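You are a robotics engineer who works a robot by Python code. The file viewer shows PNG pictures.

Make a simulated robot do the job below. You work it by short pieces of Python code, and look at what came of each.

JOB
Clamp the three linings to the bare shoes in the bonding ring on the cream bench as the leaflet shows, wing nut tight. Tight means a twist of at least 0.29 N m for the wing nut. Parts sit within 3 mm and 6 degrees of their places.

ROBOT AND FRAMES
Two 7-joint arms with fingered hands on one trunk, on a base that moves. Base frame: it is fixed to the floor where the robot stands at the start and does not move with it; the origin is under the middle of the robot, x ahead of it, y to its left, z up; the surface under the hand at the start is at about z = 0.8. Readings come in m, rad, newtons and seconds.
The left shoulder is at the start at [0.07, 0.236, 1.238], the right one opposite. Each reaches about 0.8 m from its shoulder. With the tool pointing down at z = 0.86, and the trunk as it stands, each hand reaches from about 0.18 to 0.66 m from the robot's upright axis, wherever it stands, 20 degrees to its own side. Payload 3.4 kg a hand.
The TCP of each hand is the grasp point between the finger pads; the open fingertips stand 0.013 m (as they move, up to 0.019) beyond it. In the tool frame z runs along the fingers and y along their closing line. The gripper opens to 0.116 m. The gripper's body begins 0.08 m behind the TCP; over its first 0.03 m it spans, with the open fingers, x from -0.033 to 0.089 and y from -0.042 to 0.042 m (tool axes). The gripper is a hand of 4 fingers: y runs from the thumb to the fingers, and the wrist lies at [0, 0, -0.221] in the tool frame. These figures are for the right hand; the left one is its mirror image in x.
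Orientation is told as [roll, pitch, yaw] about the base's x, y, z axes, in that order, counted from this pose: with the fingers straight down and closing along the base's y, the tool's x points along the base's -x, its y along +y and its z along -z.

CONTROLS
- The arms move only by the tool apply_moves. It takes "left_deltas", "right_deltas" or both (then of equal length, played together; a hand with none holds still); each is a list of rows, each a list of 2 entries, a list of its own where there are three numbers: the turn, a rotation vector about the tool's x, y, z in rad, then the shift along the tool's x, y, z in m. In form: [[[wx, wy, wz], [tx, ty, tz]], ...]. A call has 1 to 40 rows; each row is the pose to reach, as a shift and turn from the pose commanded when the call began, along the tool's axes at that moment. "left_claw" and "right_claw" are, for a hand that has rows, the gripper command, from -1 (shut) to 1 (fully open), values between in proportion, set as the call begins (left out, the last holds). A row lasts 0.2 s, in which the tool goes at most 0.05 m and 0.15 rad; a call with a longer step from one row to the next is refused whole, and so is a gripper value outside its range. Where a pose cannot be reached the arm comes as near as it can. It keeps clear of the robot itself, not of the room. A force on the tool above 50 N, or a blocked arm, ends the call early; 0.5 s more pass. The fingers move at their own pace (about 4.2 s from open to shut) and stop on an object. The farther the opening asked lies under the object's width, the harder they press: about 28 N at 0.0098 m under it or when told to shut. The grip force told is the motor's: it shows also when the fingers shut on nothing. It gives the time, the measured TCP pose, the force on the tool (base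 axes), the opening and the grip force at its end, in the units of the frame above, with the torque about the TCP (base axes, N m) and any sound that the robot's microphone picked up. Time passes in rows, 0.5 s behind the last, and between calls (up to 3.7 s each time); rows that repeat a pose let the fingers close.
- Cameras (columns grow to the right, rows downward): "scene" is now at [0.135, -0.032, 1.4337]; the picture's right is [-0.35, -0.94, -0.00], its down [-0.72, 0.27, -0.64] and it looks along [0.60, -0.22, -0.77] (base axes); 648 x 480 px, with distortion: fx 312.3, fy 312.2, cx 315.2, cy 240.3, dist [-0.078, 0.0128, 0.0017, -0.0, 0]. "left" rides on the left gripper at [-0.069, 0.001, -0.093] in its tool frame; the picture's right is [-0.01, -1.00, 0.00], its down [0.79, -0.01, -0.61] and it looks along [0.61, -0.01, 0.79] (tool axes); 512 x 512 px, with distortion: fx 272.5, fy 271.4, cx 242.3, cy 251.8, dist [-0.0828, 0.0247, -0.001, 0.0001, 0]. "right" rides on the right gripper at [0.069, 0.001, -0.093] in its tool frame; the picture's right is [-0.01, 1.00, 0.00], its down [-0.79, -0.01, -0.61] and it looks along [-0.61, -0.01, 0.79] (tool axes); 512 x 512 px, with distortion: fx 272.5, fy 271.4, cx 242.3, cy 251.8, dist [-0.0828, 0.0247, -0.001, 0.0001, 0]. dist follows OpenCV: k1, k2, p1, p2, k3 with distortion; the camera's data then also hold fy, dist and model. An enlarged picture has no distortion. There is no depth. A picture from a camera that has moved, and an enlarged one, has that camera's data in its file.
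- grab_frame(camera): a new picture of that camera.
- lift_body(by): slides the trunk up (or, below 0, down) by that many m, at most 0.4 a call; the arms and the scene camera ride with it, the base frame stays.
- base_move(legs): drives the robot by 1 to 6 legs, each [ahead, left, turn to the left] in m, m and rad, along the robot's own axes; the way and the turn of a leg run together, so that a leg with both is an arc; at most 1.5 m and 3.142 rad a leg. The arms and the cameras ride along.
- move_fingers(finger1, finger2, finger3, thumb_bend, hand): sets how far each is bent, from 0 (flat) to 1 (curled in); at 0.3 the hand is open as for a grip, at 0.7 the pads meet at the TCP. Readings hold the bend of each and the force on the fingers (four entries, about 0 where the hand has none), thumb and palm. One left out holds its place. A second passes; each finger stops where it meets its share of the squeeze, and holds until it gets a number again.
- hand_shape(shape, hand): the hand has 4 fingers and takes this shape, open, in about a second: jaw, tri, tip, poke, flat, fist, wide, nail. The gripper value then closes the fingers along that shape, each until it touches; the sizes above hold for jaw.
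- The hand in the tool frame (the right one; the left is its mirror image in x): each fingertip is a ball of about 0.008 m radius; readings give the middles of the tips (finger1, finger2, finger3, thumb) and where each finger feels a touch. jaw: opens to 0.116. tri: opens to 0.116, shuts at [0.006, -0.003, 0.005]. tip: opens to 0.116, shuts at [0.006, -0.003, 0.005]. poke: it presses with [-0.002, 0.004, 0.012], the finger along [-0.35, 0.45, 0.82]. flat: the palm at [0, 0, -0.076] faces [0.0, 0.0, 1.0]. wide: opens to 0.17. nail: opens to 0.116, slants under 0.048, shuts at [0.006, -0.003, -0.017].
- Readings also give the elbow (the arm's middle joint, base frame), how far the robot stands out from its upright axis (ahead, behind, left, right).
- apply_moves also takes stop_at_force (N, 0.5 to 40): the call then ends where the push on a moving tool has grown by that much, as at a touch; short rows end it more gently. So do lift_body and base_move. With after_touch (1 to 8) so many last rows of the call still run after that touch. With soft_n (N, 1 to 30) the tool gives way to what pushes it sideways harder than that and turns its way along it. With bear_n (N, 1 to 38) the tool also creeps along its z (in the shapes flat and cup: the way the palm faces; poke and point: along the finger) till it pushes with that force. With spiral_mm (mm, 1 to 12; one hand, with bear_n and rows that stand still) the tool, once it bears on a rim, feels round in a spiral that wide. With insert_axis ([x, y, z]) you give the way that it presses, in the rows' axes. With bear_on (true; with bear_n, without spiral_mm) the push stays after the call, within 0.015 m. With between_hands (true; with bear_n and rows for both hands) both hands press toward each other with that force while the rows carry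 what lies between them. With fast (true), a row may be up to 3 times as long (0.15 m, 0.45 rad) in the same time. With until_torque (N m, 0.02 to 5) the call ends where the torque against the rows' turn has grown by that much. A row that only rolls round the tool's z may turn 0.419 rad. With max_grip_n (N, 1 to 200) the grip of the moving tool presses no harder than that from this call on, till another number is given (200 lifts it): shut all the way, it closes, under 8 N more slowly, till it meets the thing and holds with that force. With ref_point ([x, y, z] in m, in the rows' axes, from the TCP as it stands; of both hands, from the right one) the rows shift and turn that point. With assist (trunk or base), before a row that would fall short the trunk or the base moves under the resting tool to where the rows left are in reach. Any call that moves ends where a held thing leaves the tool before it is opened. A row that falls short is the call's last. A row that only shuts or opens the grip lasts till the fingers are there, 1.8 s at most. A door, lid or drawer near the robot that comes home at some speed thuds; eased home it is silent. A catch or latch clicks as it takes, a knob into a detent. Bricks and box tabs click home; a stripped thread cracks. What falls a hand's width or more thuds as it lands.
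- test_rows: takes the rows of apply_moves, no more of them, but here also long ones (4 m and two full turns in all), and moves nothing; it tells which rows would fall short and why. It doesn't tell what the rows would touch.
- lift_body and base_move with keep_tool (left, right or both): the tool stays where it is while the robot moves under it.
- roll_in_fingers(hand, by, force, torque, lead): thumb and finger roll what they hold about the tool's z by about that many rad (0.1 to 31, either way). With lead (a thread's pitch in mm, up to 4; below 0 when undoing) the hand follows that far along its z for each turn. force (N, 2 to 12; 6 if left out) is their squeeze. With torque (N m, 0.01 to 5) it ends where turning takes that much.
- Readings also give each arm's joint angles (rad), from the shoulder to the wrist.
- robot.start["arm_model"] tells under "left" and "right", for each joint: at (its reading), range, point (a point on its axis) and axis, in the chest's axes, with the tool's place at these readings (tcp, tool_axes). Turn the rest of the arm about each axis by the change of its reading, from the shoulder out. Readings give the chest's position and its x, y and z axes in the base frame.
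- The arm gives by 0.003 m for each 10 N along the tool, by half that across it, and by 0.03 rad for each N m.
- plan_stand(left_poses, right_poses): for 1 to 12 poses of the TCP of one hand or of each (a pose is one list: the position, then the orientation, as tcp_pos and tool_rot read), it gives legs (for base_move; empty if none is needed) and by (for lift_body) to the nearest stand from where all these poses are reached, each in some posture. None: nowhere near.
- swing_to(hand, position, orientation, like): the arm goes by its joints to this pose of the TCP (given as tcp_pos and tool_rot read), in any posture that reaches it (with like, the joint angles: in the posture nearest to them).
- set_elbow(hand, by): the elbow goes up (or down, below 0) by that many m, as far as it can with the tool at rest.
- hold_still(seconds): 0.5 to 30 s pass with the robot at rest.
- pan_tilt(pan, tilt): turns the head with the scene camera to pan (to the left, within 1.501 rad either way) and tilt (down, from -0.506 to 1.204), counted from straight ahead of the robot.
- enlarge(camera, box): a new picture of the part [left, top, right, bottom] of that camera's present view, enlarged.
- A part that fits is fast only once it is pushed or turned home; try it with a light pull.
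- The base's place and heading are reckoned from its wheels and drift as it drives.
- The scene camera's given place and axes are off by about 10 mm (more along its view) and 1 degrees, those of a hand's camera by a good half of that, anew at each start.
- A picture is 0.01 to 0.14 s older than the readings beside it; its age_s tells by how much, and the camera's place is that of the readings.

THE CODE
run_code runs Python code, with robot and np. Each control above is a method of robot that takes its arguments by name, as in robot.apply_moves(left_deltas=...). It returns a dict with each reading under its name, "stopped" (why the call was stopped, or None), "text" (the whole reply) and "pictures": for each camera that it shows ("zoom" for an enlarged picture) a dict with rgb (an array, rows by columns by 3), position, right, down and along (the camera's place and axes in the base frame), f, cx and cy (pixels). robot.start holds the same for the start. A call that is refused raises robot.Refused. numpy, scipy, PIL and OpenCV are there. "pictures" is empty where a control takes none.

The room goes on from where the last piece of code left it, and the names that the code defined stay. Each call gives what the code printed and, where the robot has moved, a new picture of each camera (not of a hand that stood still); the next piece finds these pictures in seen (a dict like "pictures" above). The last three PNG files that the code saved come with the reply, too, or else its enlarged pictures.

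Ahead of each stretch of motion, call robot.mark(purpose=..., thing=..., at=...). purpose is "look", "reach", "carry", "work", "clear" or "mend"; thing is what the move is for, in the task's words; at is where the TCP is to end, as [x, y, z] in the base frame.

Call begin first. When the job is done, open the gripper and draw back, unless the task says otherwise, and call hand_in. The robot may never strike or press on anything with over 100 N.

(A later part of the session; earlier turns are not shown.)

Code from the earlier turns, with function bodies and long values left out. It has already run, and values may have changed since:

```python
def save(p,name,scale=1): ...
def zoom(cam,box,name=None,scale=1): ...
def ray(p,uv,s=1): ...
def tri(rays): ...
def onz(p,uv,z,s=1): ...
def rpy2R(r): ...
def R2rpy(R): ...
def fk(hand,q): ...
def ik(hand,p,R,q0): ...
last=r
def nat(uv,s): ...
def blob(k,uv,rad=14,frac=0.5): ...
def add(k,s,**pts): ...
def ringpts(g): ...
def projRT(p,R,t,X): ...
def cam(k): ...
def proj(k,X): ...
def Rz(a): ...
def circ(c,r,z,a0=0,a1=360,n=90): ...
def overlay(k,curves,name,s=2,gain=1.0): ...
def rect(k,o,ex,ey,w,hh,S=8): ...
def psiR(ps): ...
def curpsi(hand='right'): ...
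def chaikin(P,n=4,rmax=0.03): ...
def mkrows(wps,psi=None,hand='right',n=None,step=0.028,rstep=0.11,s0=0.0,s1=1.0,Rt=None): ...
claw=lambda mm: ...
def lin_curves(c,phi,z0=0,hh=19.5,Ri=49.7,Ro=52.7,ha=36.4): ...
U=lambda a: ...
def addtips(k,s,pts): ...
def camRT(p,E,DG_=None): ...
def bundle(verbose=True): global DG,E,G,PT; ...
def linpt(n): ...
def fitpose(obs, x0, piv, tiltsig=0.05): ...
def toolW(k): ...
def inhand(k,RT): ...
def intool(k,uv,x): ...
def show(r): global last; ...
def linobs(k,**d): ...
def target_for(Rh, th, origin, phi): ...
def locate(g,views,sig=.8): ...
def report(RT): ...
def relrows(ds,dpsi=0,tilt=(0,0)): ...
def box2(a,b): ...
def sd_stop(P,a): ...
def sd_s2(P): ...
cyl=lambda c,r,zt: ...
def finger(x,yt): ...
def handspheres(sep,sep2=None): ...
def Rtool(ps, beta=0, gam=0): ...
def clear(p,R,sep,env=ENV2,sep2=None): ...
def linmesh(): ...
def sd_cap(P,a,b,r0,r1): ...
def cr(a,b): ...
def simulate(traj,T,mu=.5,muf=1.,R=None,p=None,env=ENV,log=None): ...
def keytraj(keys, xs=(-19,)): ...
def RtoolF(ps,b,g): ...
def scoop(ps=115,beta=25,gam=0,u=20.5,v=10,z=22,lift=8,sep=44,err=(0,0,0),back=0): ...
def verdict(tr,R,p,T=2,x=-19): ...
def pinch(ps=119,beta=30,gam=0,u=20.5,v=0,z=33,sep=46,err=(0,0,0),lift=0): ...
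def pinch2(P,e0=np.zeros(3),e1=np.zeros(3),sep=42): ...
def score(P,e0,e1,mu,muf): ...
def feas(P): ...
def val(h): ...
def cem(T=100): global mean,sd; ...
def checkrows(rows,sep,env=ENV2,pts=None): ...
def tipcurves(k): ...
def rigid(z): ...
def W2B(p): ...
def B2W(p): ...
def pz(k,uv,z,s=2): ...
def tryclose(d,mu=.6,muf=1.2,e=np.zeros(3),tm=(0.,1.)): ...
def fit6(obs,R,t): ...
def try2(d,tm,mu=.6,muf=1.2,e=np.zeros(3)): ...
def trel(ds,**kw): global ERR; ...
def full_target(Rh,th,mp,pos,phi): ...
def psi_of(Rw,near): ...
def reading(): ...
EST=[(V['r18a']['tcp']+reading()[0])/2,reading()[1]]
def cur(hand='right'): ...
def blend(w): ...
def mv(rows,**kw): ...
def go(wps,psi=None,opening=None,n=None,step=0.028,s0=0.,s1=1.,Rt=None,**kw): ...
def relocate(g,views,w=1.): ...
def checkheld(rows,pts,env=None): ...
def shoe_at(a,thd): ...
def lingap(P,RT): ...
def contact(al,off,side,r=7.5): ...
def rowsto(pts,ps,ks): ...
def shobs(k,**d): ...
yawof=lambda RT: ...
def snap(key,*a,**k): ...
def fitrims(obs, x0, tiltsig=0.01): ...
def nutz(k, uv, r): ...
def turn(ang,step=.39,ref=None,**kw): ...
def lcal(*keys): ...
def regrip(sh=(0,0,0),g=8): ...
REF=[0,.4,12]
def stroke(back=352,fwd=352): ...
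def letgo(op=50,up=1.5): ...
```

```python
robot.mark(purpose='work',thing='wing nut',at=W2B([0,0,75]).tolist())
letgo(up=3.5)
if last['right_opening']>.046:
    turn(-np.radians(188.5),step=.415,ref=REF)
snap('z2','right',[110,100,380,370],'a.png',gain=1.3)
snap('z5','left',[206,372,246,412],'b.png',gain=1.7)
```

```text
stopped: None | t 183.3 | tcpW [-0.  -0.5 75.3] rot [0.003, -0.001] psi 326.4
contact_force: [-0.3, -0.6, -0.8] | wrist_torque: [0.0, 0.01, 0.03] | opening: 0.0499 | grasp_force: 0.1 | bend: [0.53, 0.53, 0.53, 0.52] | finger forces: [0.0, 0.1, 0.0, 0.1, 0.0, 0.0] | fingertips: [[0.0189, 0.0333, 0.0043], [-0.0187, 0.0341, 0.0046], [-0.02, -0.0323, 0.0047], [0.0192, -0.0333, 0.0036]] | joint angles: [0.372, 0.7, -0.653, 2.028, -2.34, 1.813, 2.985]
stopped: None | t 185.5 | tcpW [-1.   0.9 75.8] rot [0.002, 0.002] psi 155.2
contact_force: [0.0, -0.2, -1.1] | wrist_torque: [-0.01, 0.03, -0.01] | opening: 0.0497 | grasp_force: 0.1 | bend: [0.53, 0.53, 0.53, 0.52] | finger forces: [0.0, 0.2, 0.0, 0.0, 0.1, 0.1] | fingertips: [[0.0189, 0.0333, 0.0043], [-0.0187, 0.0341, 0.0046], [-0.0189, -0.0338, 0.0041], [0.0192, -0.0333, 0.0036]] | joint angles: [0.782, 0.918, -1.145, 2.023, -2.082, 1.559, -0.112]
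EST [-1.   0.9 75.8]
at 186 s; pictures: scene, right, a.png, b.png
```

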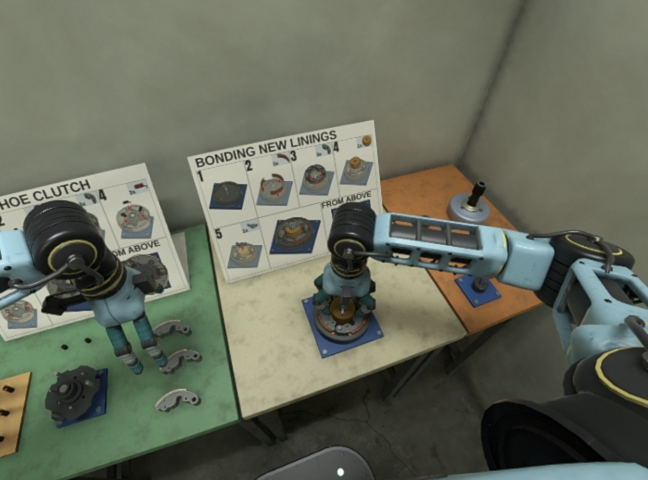

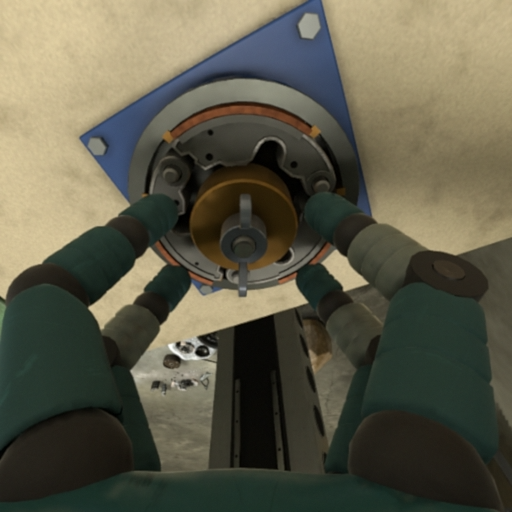

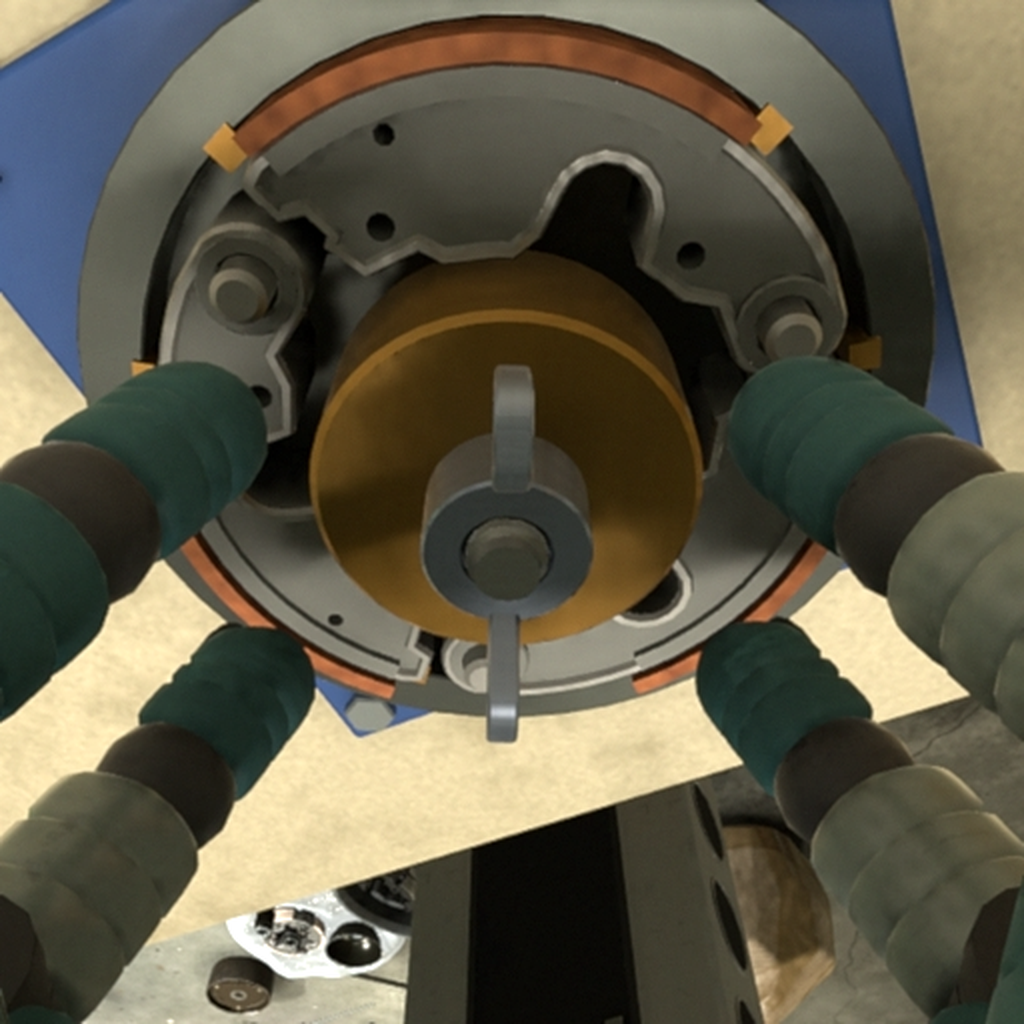

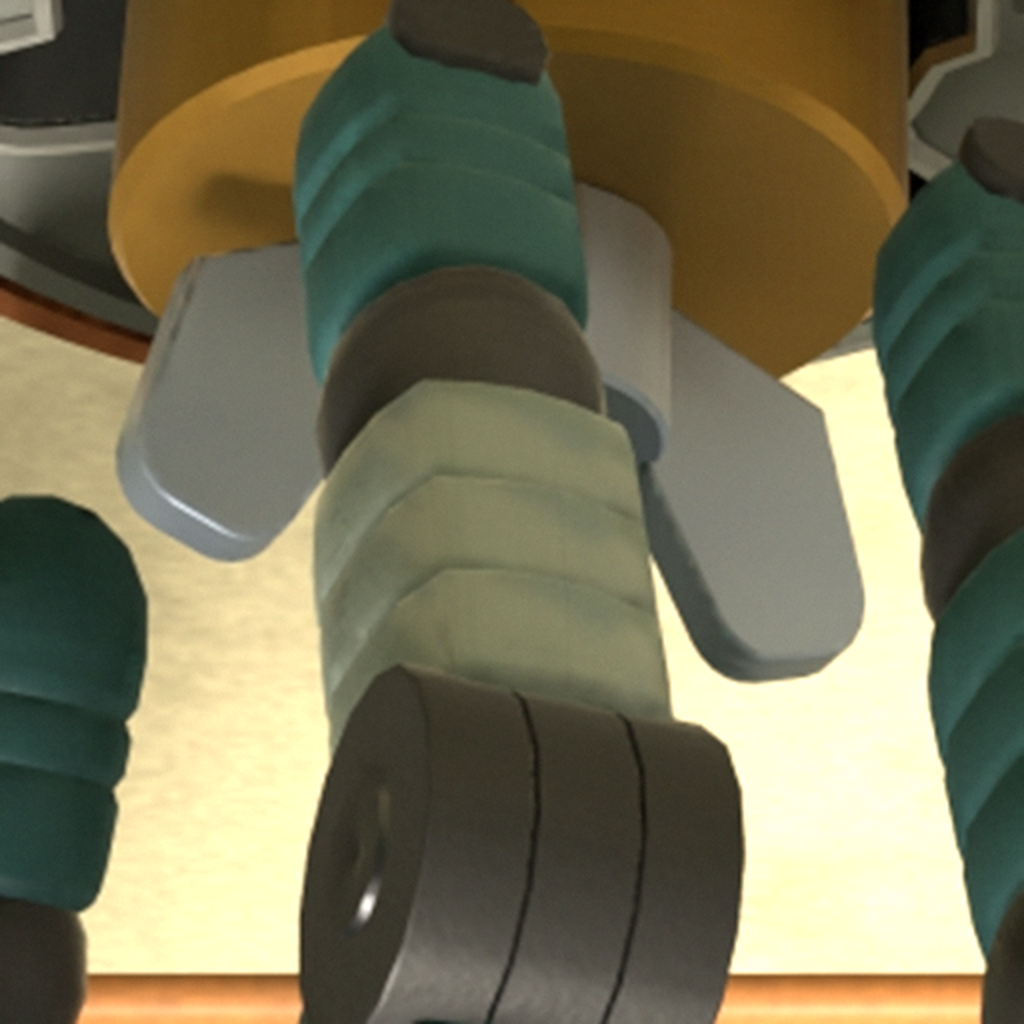

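```python
regrip(g=20)
st=[.25]*3+[.18]*4+[.11]*16;ang=np.cumsum(st);print(np.degrees(ang[-1]))
if last['right_grasp_force']>8:
    show(robot.apply_moves(right_deltas=[[[0,0,float(a_)],[0,0,0]] for a_ in ang],ref_point=[0,.0005,.012],bear_n=2,until_torque=.15));blend(1)
snap('z2','right',[110,100,380,370],'a.png',gain=1.3)
snap('z5','left',[206,372,246,412],'b.png',gain=1.7)
```

```text
stopped: None | t 187.9 | tcpW [-0.7 -0.8 74.2] rot [0.003, 0.003] psi 154.9
contact_force: [-0.2, 1.1, -0.7] | mean force: [-0.25, -0.11, 0.26] | wrist_torque: [0.04, 0.05, 0.02] | opening: 0.0002 | grasp_force: 19.9 | bend: [0.7, 0.71, 0.7, 0.72] | finger forces: [14.3, 17.3, 15.8, 0.0, 15.7, 0.0] | fingertips: [[0.0191, 0.0078, 0.0045], [-0.018, 0.0067, 0.0052], [-0.0187, -0.0074, 0.0043], [0.0193, -0.0067, 0.0042]] | touch: [[0.0189, 0.0029, 0.0044], [-0.0174, 0.0015, 0.0058], [-0.0196, -0.0022, 0.0036], [0.0178, -0.0003, 0.004]] | joint angles: [0.78, 0.916, -1.145, 2.021, -2.082, 1.559, -0.11]
185.0653678272558
stopped: stopped in row 13 (right hand): the torque grew by the amount asked; the commanded pose is now the measured one | t 191.0 | tcpW [-0.4  0.5 73.9] rot [0.003, -0.002] psi 43.1
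contact_force: [0.8, -0.3, -0.3] | wrist_torque: [0.03, -0.07, -0.13] | opening: 0.0018 | grasp_force: 19.7 | bend: [0.71, 0.71, 0.7, 0.74] | finger forces: [19.3, 19.2, 21.3, 0.1, 17.1, 0.0] | fingertips: [[0.0185, 0.0071, 0.0044], [-0.0193, 0.0061, 0.0045], [-0.0181, -0.0087, 0.0046], [0.0196, -0.0069, 0.0032]] | touch: [[0.0191, 0.0018, 0.0039], [-0.0174, 0.001, 0.0048], [-0.0189, -0.0023, 0.0045], [0.0173, -0.0022, 0.0034]] | joint angles: [0.56, 0.833, -0.888, 2.018, -2.194, 1.677, 1.758] | stopped in row 13 (right hand): the torque grew by the amount asked; the commanded pose is now the measured one
at 191 s; pictures: scene, right, a.png, b.png
```

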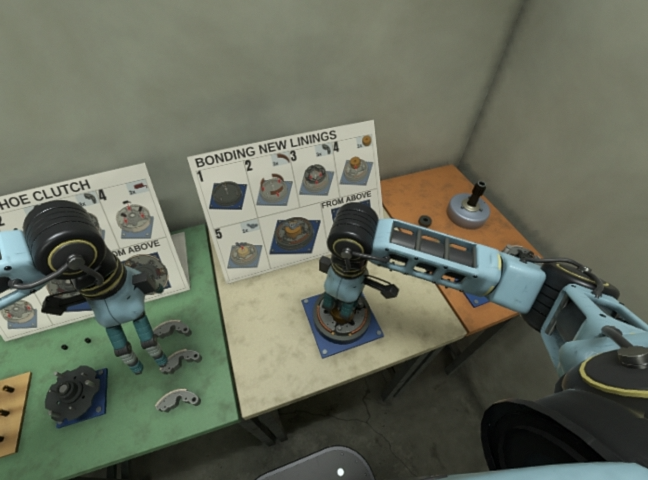

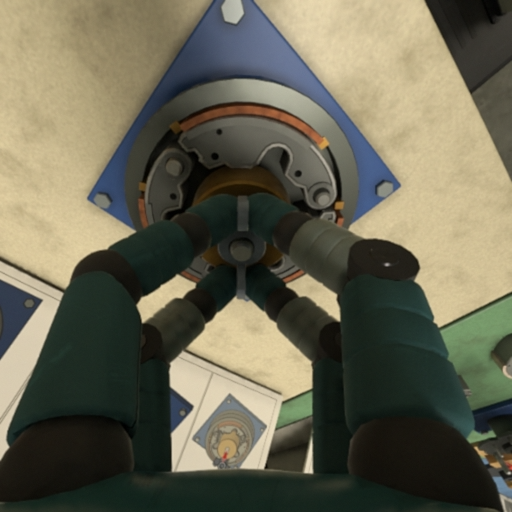

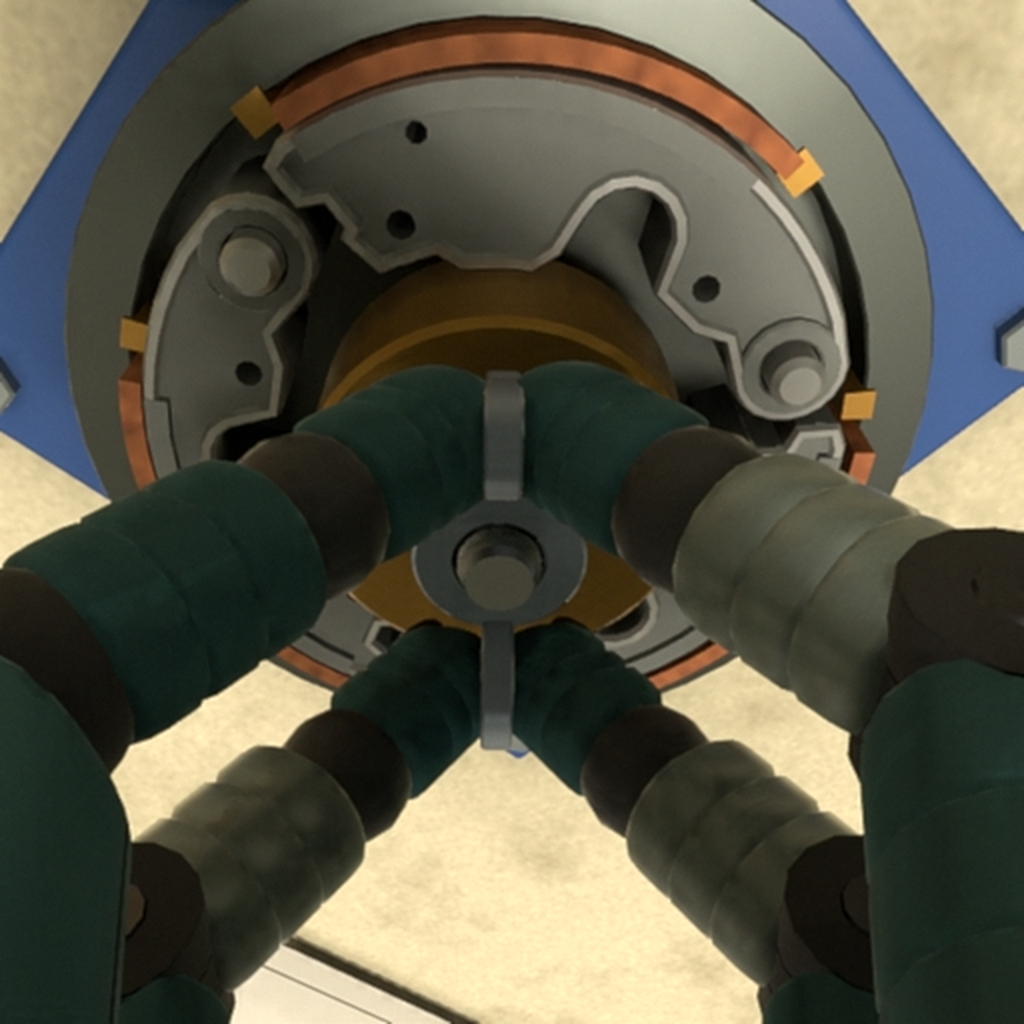

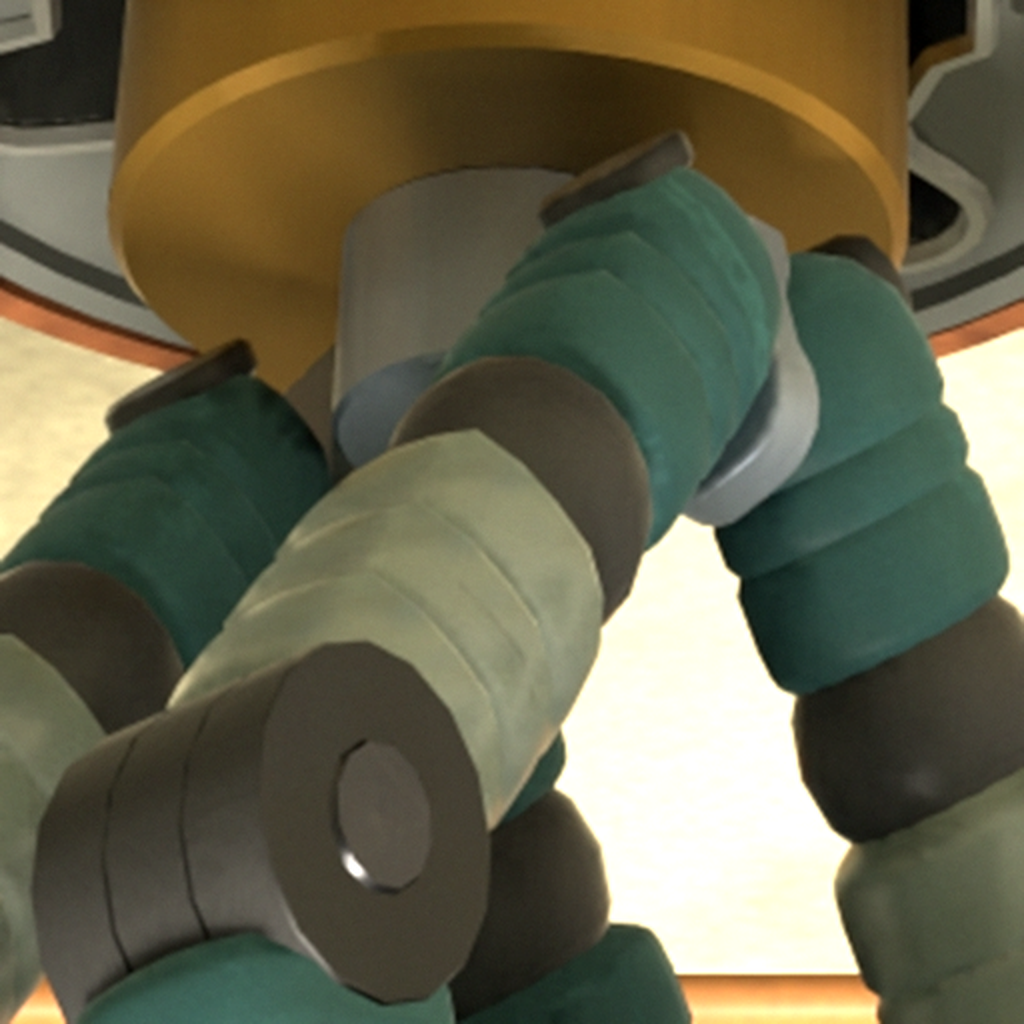

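```python
turn(.16,step=.027,ref=[0,0,12],until_torque=.52)
print([l for l in last['text'].split('\n') if 'sound' in l or 'heard' in l])
snap('z2','right',[110,100,380,370],'a.png',gain=1.3)
snap('z5','left',[206,372,246,412],'b.png',gain=1.7)
```

```text
stopped: None | t 193.1 | tcpW [-0.4  0.6 74.1] rot [0.008, -0.002] psi 34.8
contact_force: [-0.2, -0.7, 0.2] | wrist_torque: [0.01, 0.01, 0.37] | opening: 0.0008 | grasp_force: 20.0 | bend: [0.71, 0.7, 0.71, 0.72] | finger forces: [14.0, 23.6, 15.6, 0.1, 22.7, 0.0] | fingertips: [[0.0185, 0.0067, 0.0029], [-0.0186, 0.0067, 0.0044], [-0.0193, -0.0059, 0.0042], [0.0177, -0.0081, 0.0047]] | touch: [[0.0178, 0.0011, 0.0028], [-0.0201, 0.0027, 0.0047], [-0.0187, -0.0008, 0.0037], [0.0193, -0.0032, 0.0046]] | joint angles: [0.543, 0.822, -0.866, 2.016, -2.201, 1.689, 1.892]
EST [-0.4  0.6 74.1]
[]
at 193 s; pictures: scene, right, a.png, b.png
```

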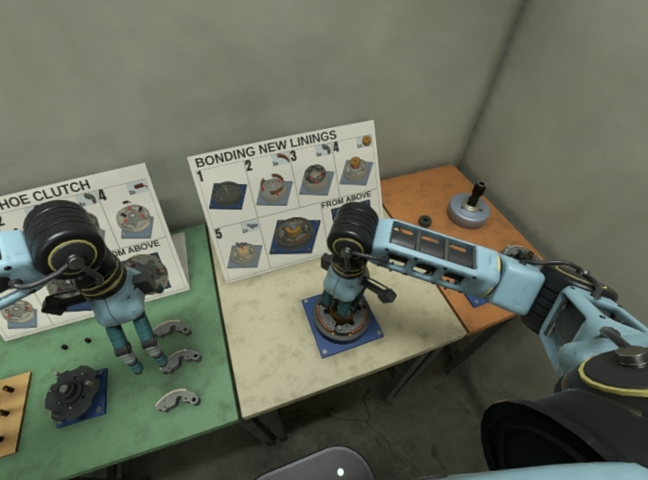

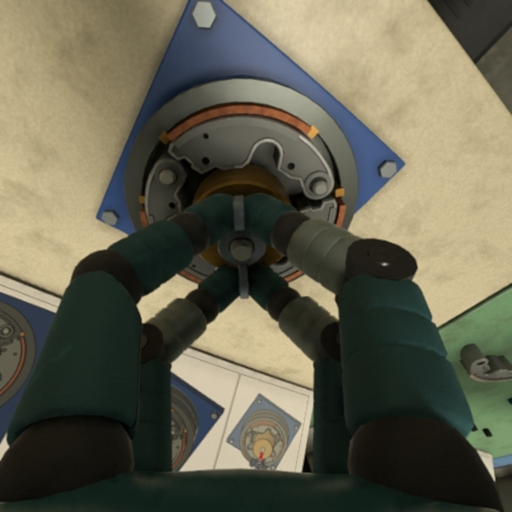

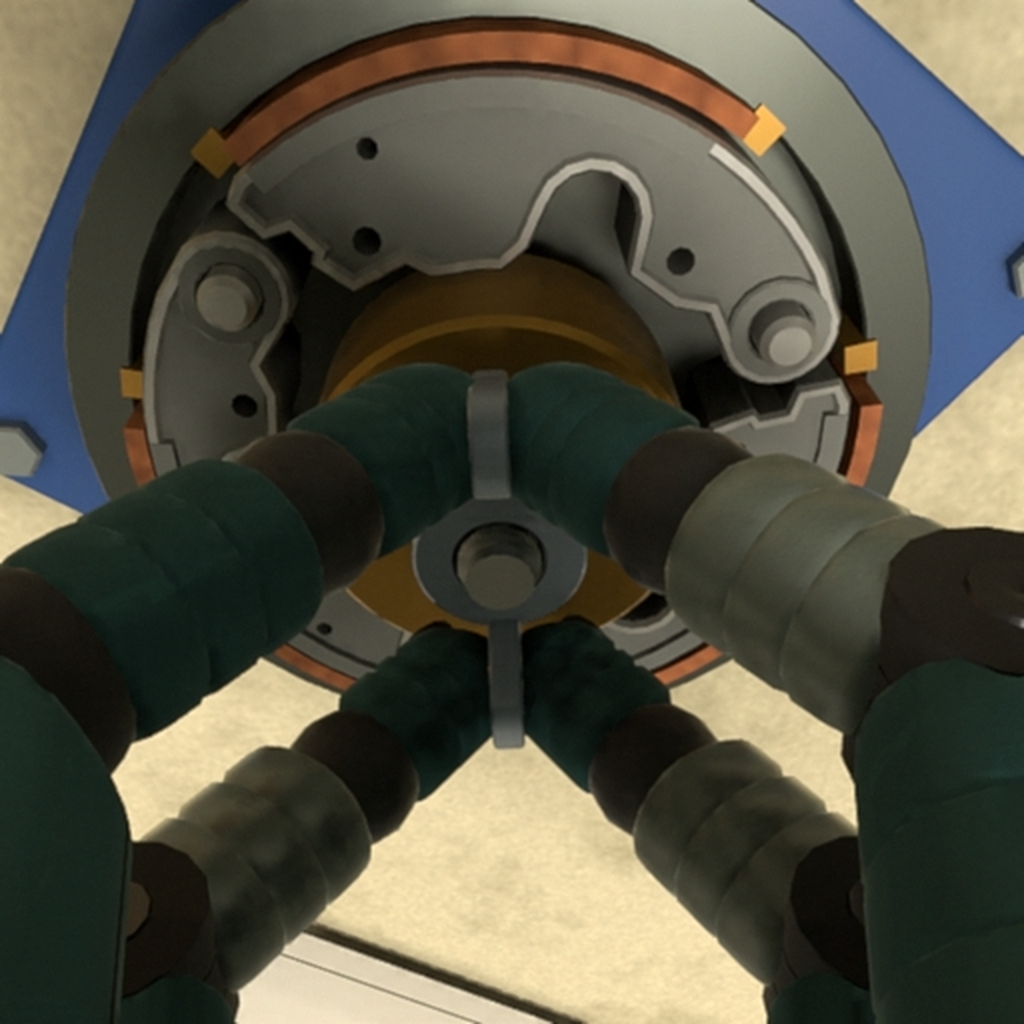

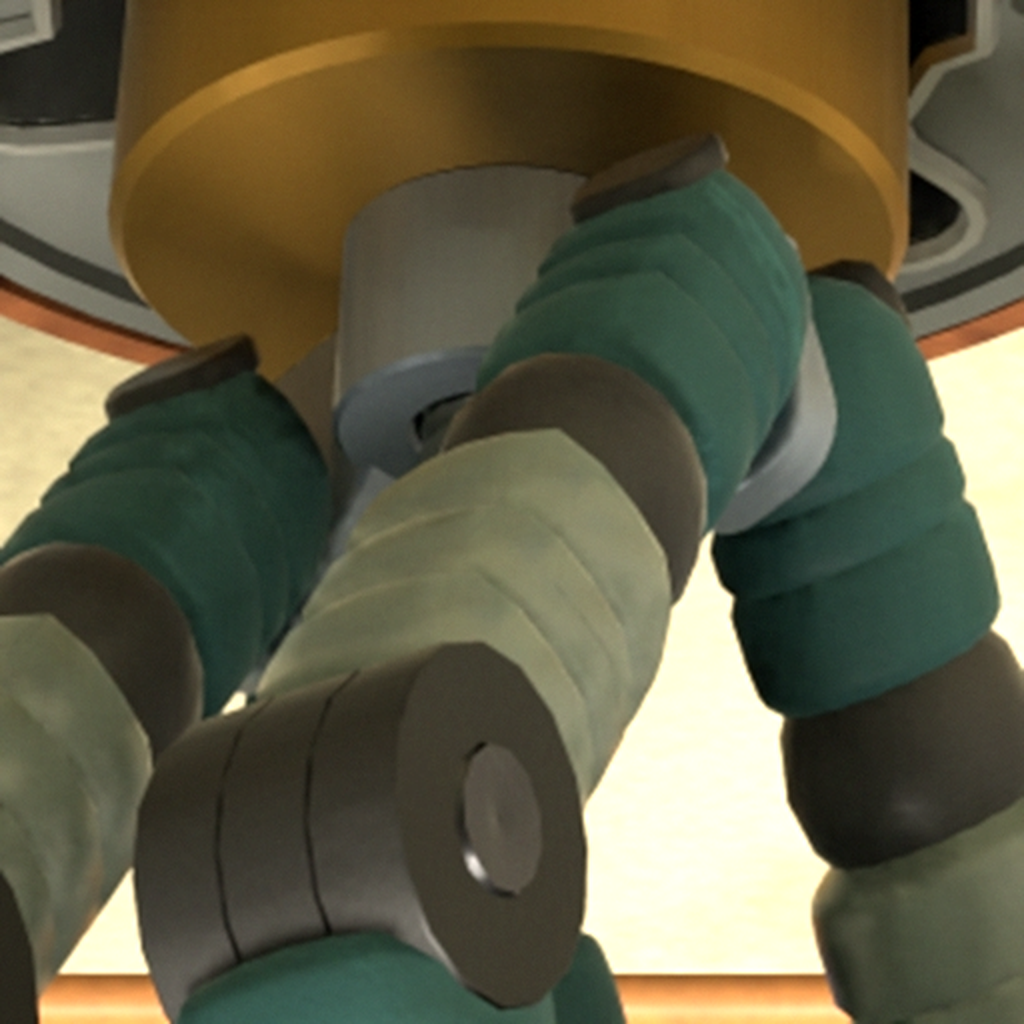

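```python
turn(.045,step=.016,ref=[0,0,12])
print([l for l in last['text'].split('\n') if not l.startswith(('left','right','chest'))])
snap('z2','right',[110,100,380,370],'a.png',gain=1.3)
snap('z5','left',[206,372,246,412],'b.png',gain=1.7)
```

```text
stopped: None | t 194.3 | tcpW [-0.3  0.6 74.1] rot [0.002, 0.0] psi 31.8
contact_force: [0.9, 0.8, -0.6] | wrist_torque: [0.01, -0.04, 0.42] | opening: 0.0007 | grasp_force: 19.7 | bend: [0.71, 0.7, 0.71, 0.69] | finger forces: [13.6, 24.6, 14.6, 0.1, 22.6, 0.1] | fingertips: [[0.0185, 0.0067, 0.0029], [-0.0186, 0.008, 0.0051], [-0.0193, -0.0059, 0.0042], [0.0177, -0.0081, 0.0047]] | touch: [[0.0174, 0.0005, 0.0031], [-0.0191, 0.0029, 0.0048], [-0.0175, -0.0017, 0.0042], [0.0191, -0.003, 0.0041]] | joint angles: [0.536, 0.819, -0.859, 2.019, -2.21, 1.695, 1.944]
EST [-0.3  0.6 74.1]
['time: 194.3', 'trunk travel left (down, up): [-0.744, 0.196]', 'robot x, y, heading: [0.2965, 0.103, -0.349]', 'stands out: [0.502, 0.263, 0.475, 0.496]', 'head pan, tilt: [-0.354, 0.869]']
at 194 s; pictures: scene, right, a.png, b.png
```

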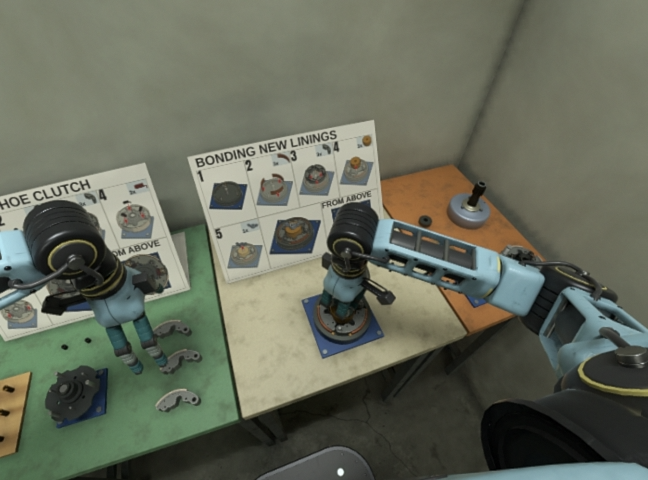

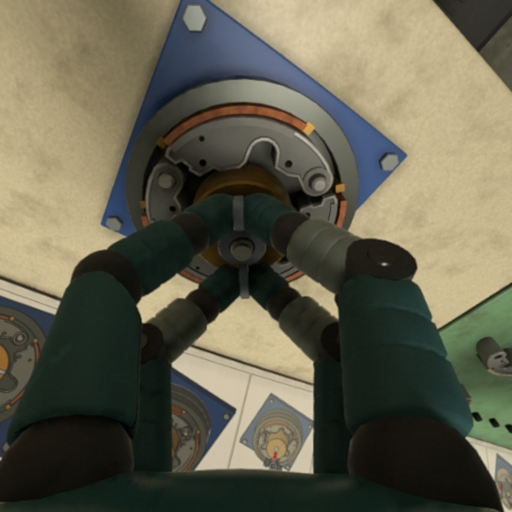

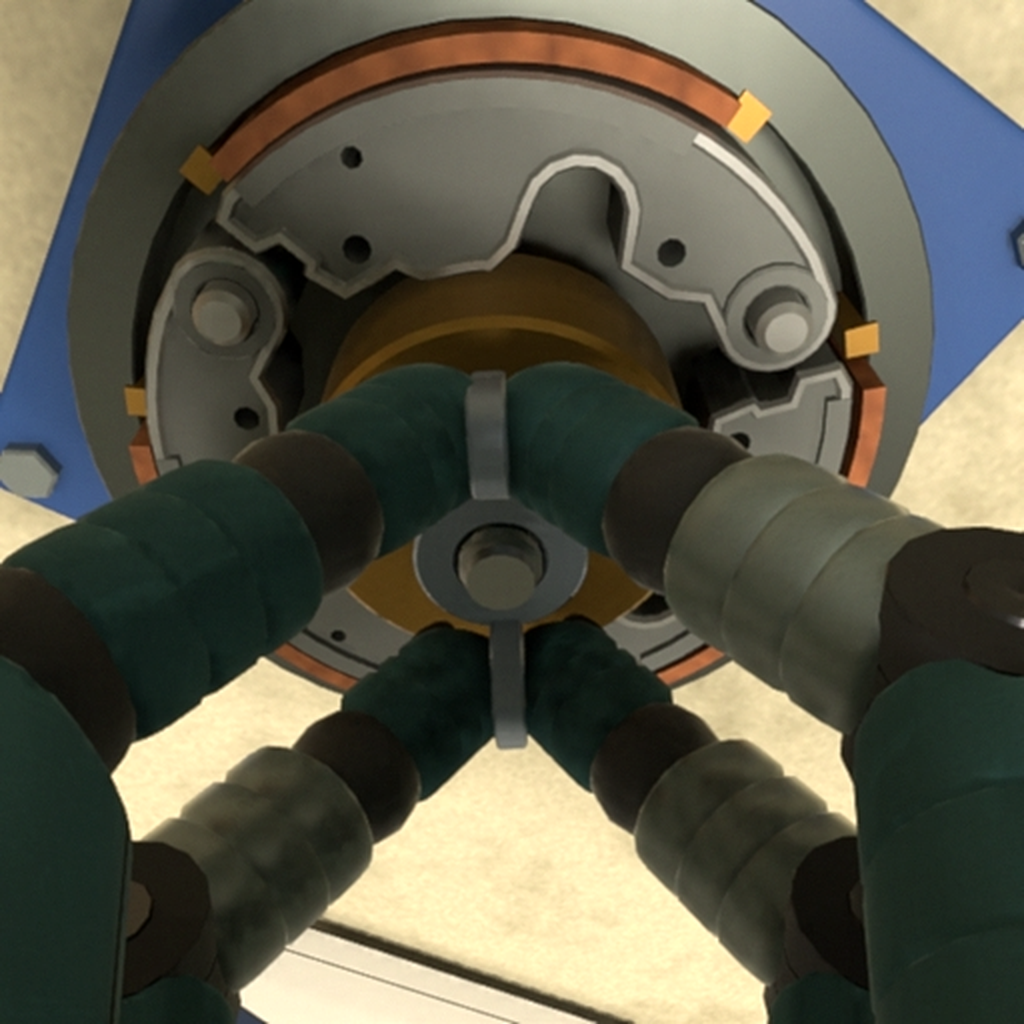

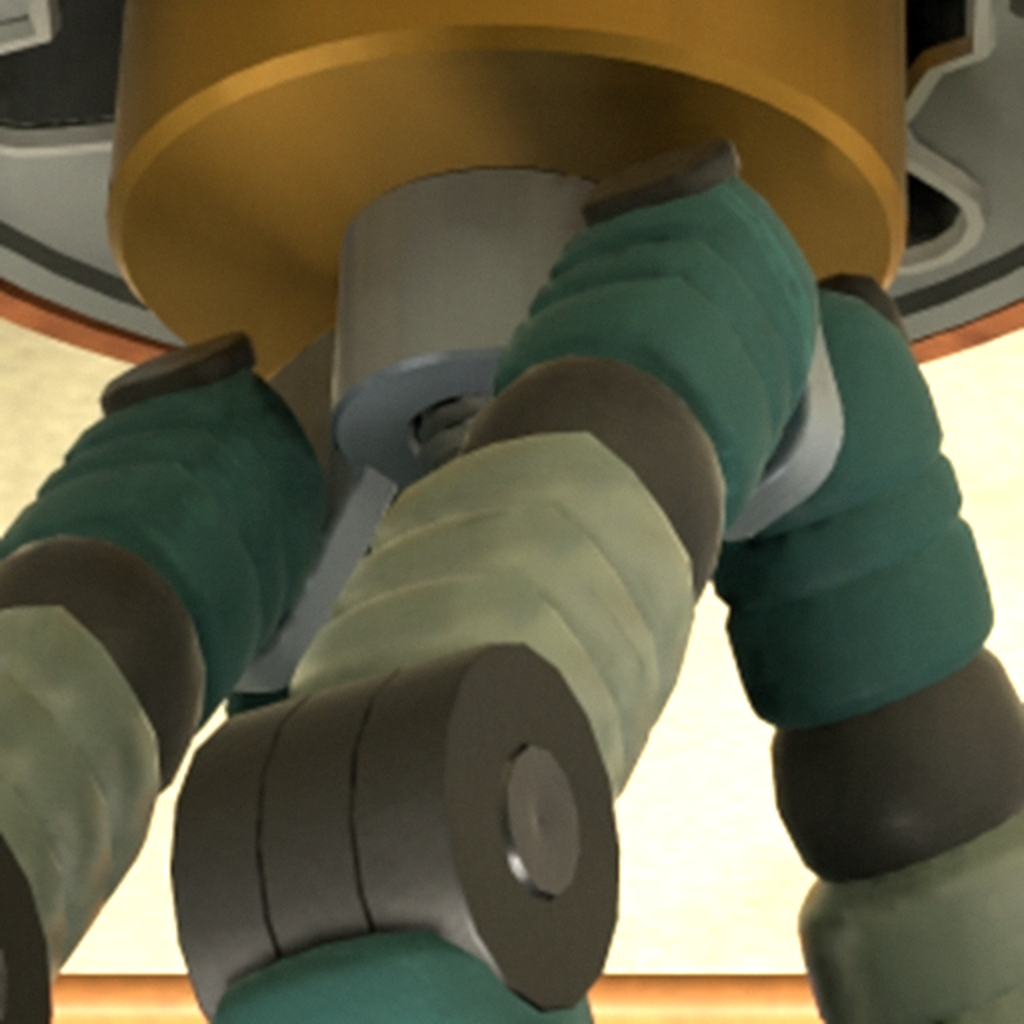

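```python
robot.mark(purpose='clear',thing='wing nut',at=W2B([130,-40,175]).tolist())
rows=[[[0,0,0],[0,0,0]]]+mkrows([[0,0,135],[60,-18,170],[130,-40,175]],None,n=9)
mv(rows,right_claw=claw(80))
snap('f1','scene',[308,282,378,346],'a.png',gain=1.2)
snap('f2','left',[170,318,280,428],'b.png',gain=1.4)
snap('f3','left',[206,372,246,412],'c.png',gain=1.5)
```

```text
stopped: None | t 198.0 | tcpW [131.2 -39.6 175.1] rot [0.001, 0.001] psi 31.0
contact_force: [-1.0, -0.9, -0.2] | wrist_torque: [-0.01, 0.0, 0.02] | opening: 0.081 | grasp_force: 0.0 | bend: [0.42, 0.43, 0.42, 0.42] | finger forces: [0.1, 0.0, 0.1, 0.1, 0.0, 0.0] | fingertips: [[0.0194, 0.0482, 0.0051], [-0.0187, 0.0482, 0.0047], [-0.0193, -0.0479, 0.0043], [0.0183, -0.0483, 0.0054]] | joint angles: [0.443, 1.494, -0.574, 2.265, -1.707, 1.517, 1.782]
EST [130.4 -39.9 175. ] reading-cmd [1.2 0.4 0.1]
at 198 s; pictures: scene, right, a.png, b.png, c.png
```

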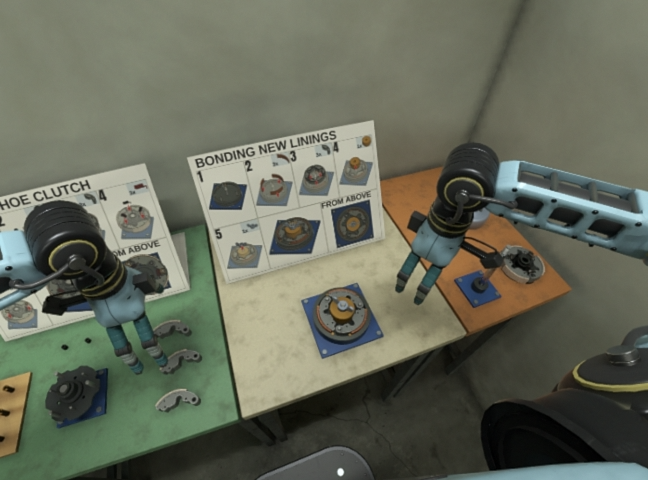

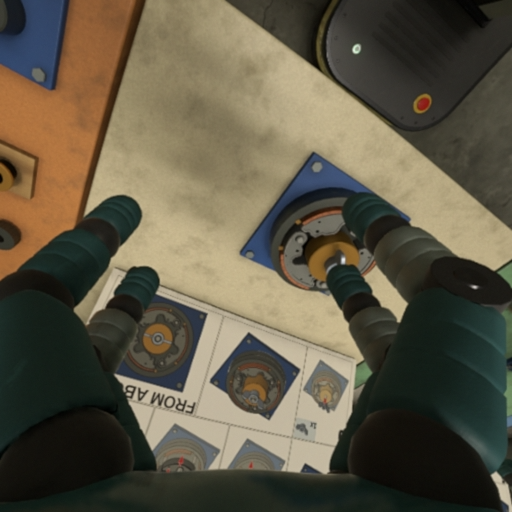

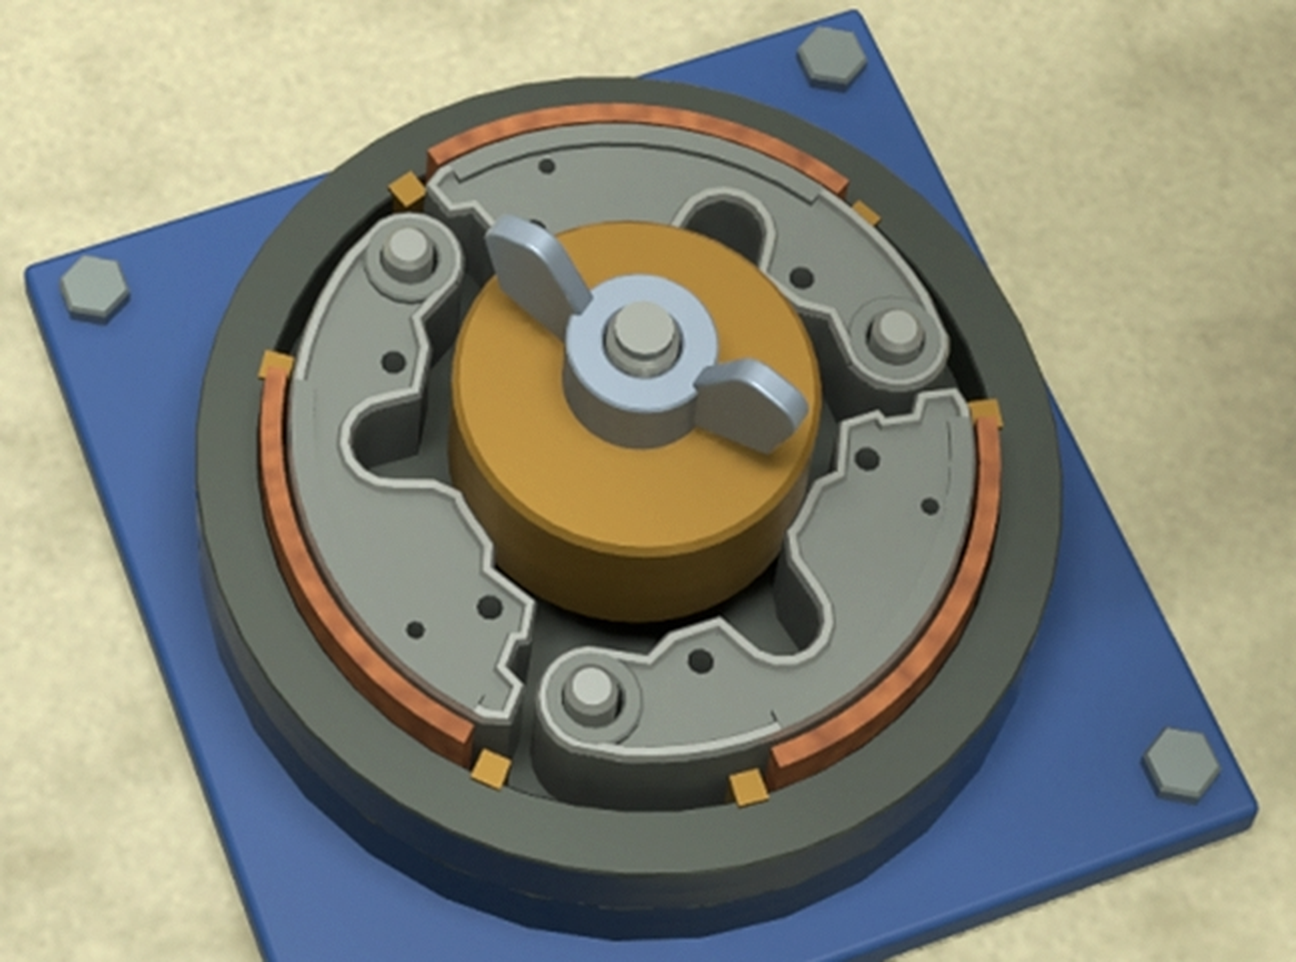

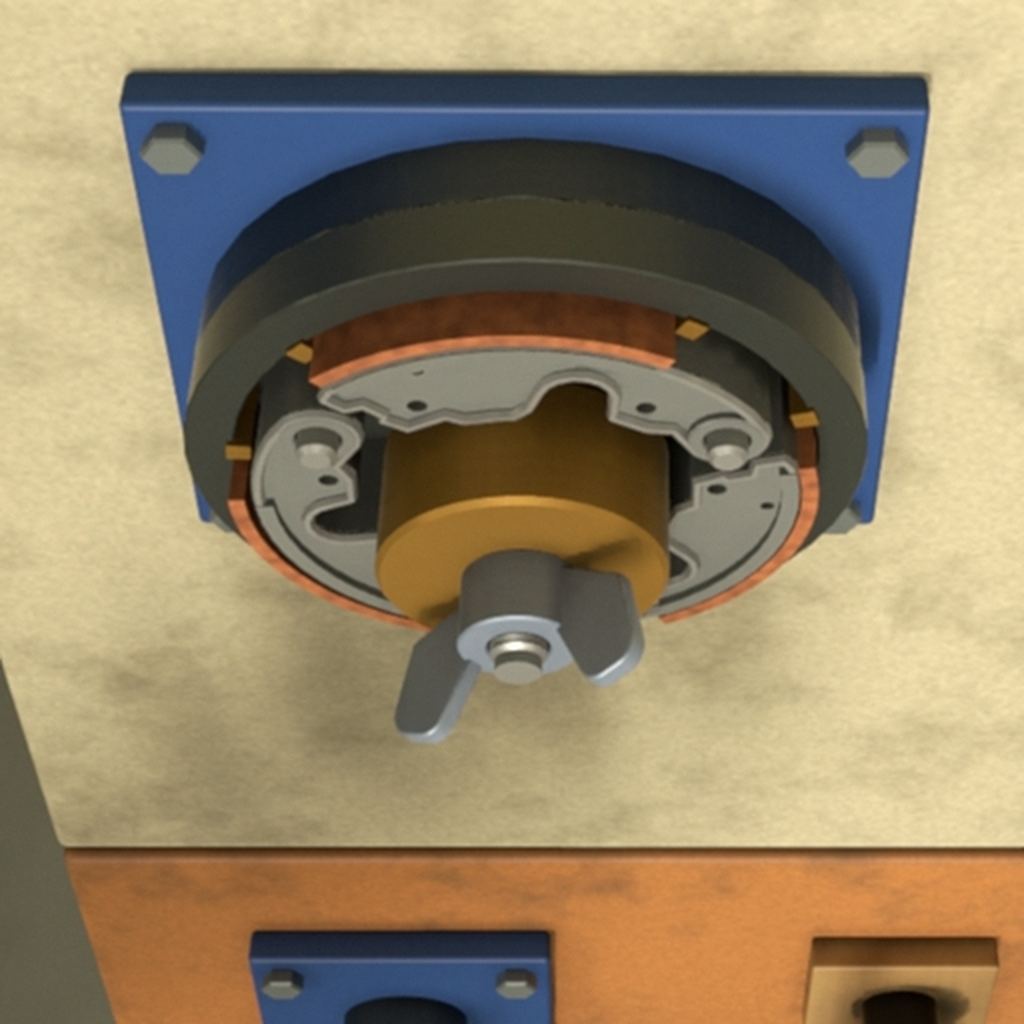

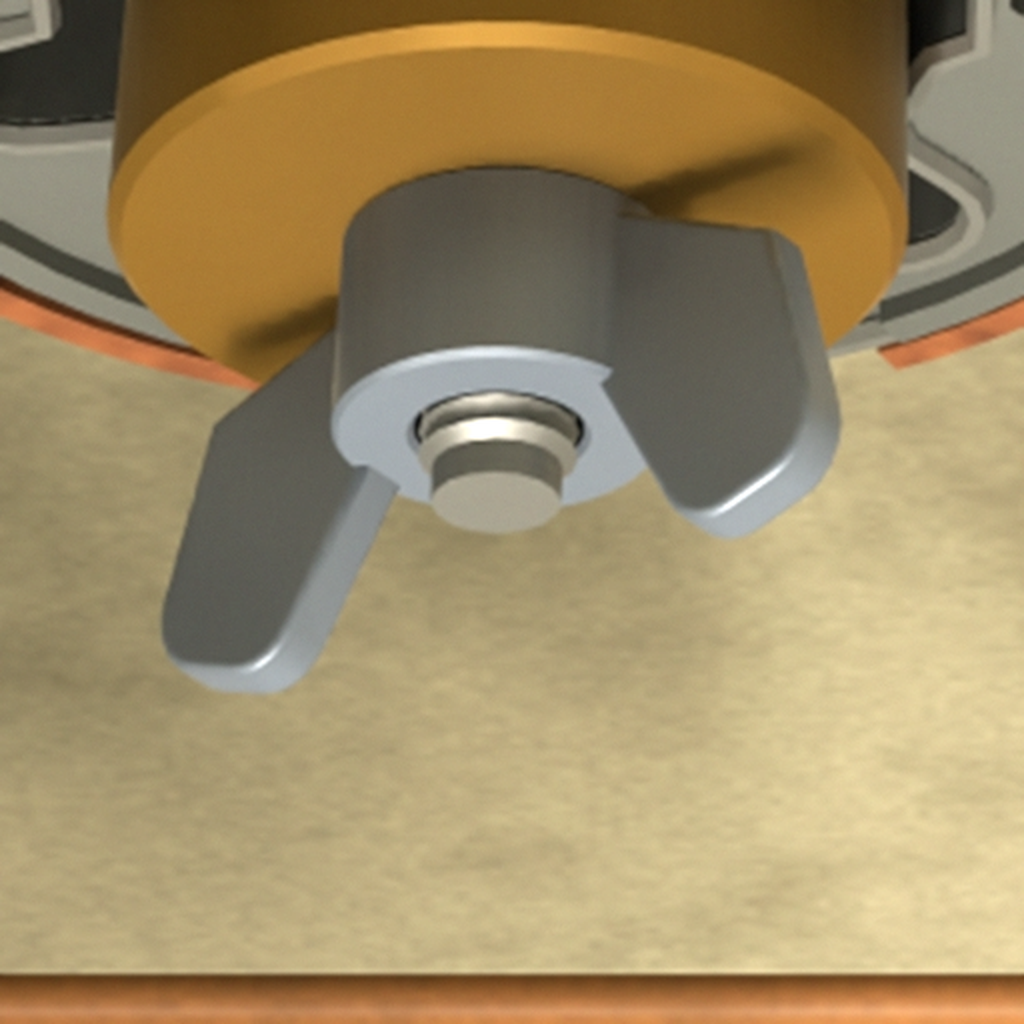

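```python
add('f1',2,bBL=(95,286),bBR=(832,55),bFR=(1182,763),pC=(592,688),pA=(407,243),pB=(898,327),stud=(644,327),s3=(407,189),s4=(275,365),s5=(490,769),s6=(749,788))
locate('fs',['f1'],.5)
add('f2',2,bFL=(172,157),bBL=(877,161),pC=(315,459),pA=(728,461),stud=(517,672),s5=(303,354),s6=(238,454),s4=(691,329),s3=(804,421))
locate('fl',['f2','f3'],.5)
fitpose(shobs('f1',a=(394,362),b=(490,607),c=(415,630))+shobs('f2',a=(646,408),b=(416,406)),[-20.5,35.6,22,120],[41.1,0,0],.02)
fitpose(shobs('f1',a=(700,661),b=(867,459),c=(930,506))+shobs('f2',a=(328,480)),[-20.5,-35.6,22,240],[41.1,0,0],.02)
fitpose(shobs('f1',a=(801,278),c=(546,166))+shobs('f2',b=(717,489),c=(767,506)),[41.1,0,22,0],[41.1,0,0],.02)
for nm,pts in dict(back=[(843,184),(620,112),(433,158)],left=[(277,368),(303,570),(467,731)],front=[(778,761),(930,633),(987,419)]).items():
    q=np.array([pz('f1',uv,42) for uv in pts]);print(nm,'r',np.hypot(q[:,0],q[:,1]).round(1),'deg',(np.degrees(np.arctan2(q[:,1],q[:,0]))%360).round(1))
print('cone top',nutz('f3',(510,48),24.5),'hub bottom',nutz('f3',(508,167),10.4))
```

```text
fs [ 0.5  0.2 -1.   0.3 -0.3  0.1] res [-0.6 -0.8  0.3  0.3  0.2 -0.2 -0.1  0.3  0.   0.5 -0.2  0.2 -0.2 -0.4  0.   0.   0.4  0.5  0.1 -0.1  0.1 -0.3]
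fl [-0.3  1.8 -0.2 -0.6 -0.1 -0.2] res [-0.2 -0.1 -0.   0.1 -0.2 -0.2 -0.2 -0.5  0.   0.4  0.5  0.   0.1  0.  -0.1  0.   0.   0.1]
fit piv [-19.9  35.4  22.1] yaw 120.1 tilt deg [-0.1 -0.1] rms px 0.12 origin [ 0.7 -0.2 22.2]
fit piv [-20.1 -35.6  22.1] yaw 241.3 tilt deg [-0.1  0. ] rms px 0.1 origin [-0.3  0.4 22. ]
fit piv [40.9  0.3 22.2] yaw 0.0 tilt deg [-0. -0.] rms px 0.1 origin [-0.2  0.2 22.2]
back r [51.3 51.2 51.1] deg [ 30.1  69.5 102.6]
left r [51.1 51.5 51.3] deg [150.3 185.6 222.1]
front r [52.3 50.4 50.8] deg [270.2 302.8 342. ]
cone top 56.4 hub bottom 56.6
at 198 s; pictures: none, as the robot has not moved
```

Request:
hand_in()

```text
Handed in.
```

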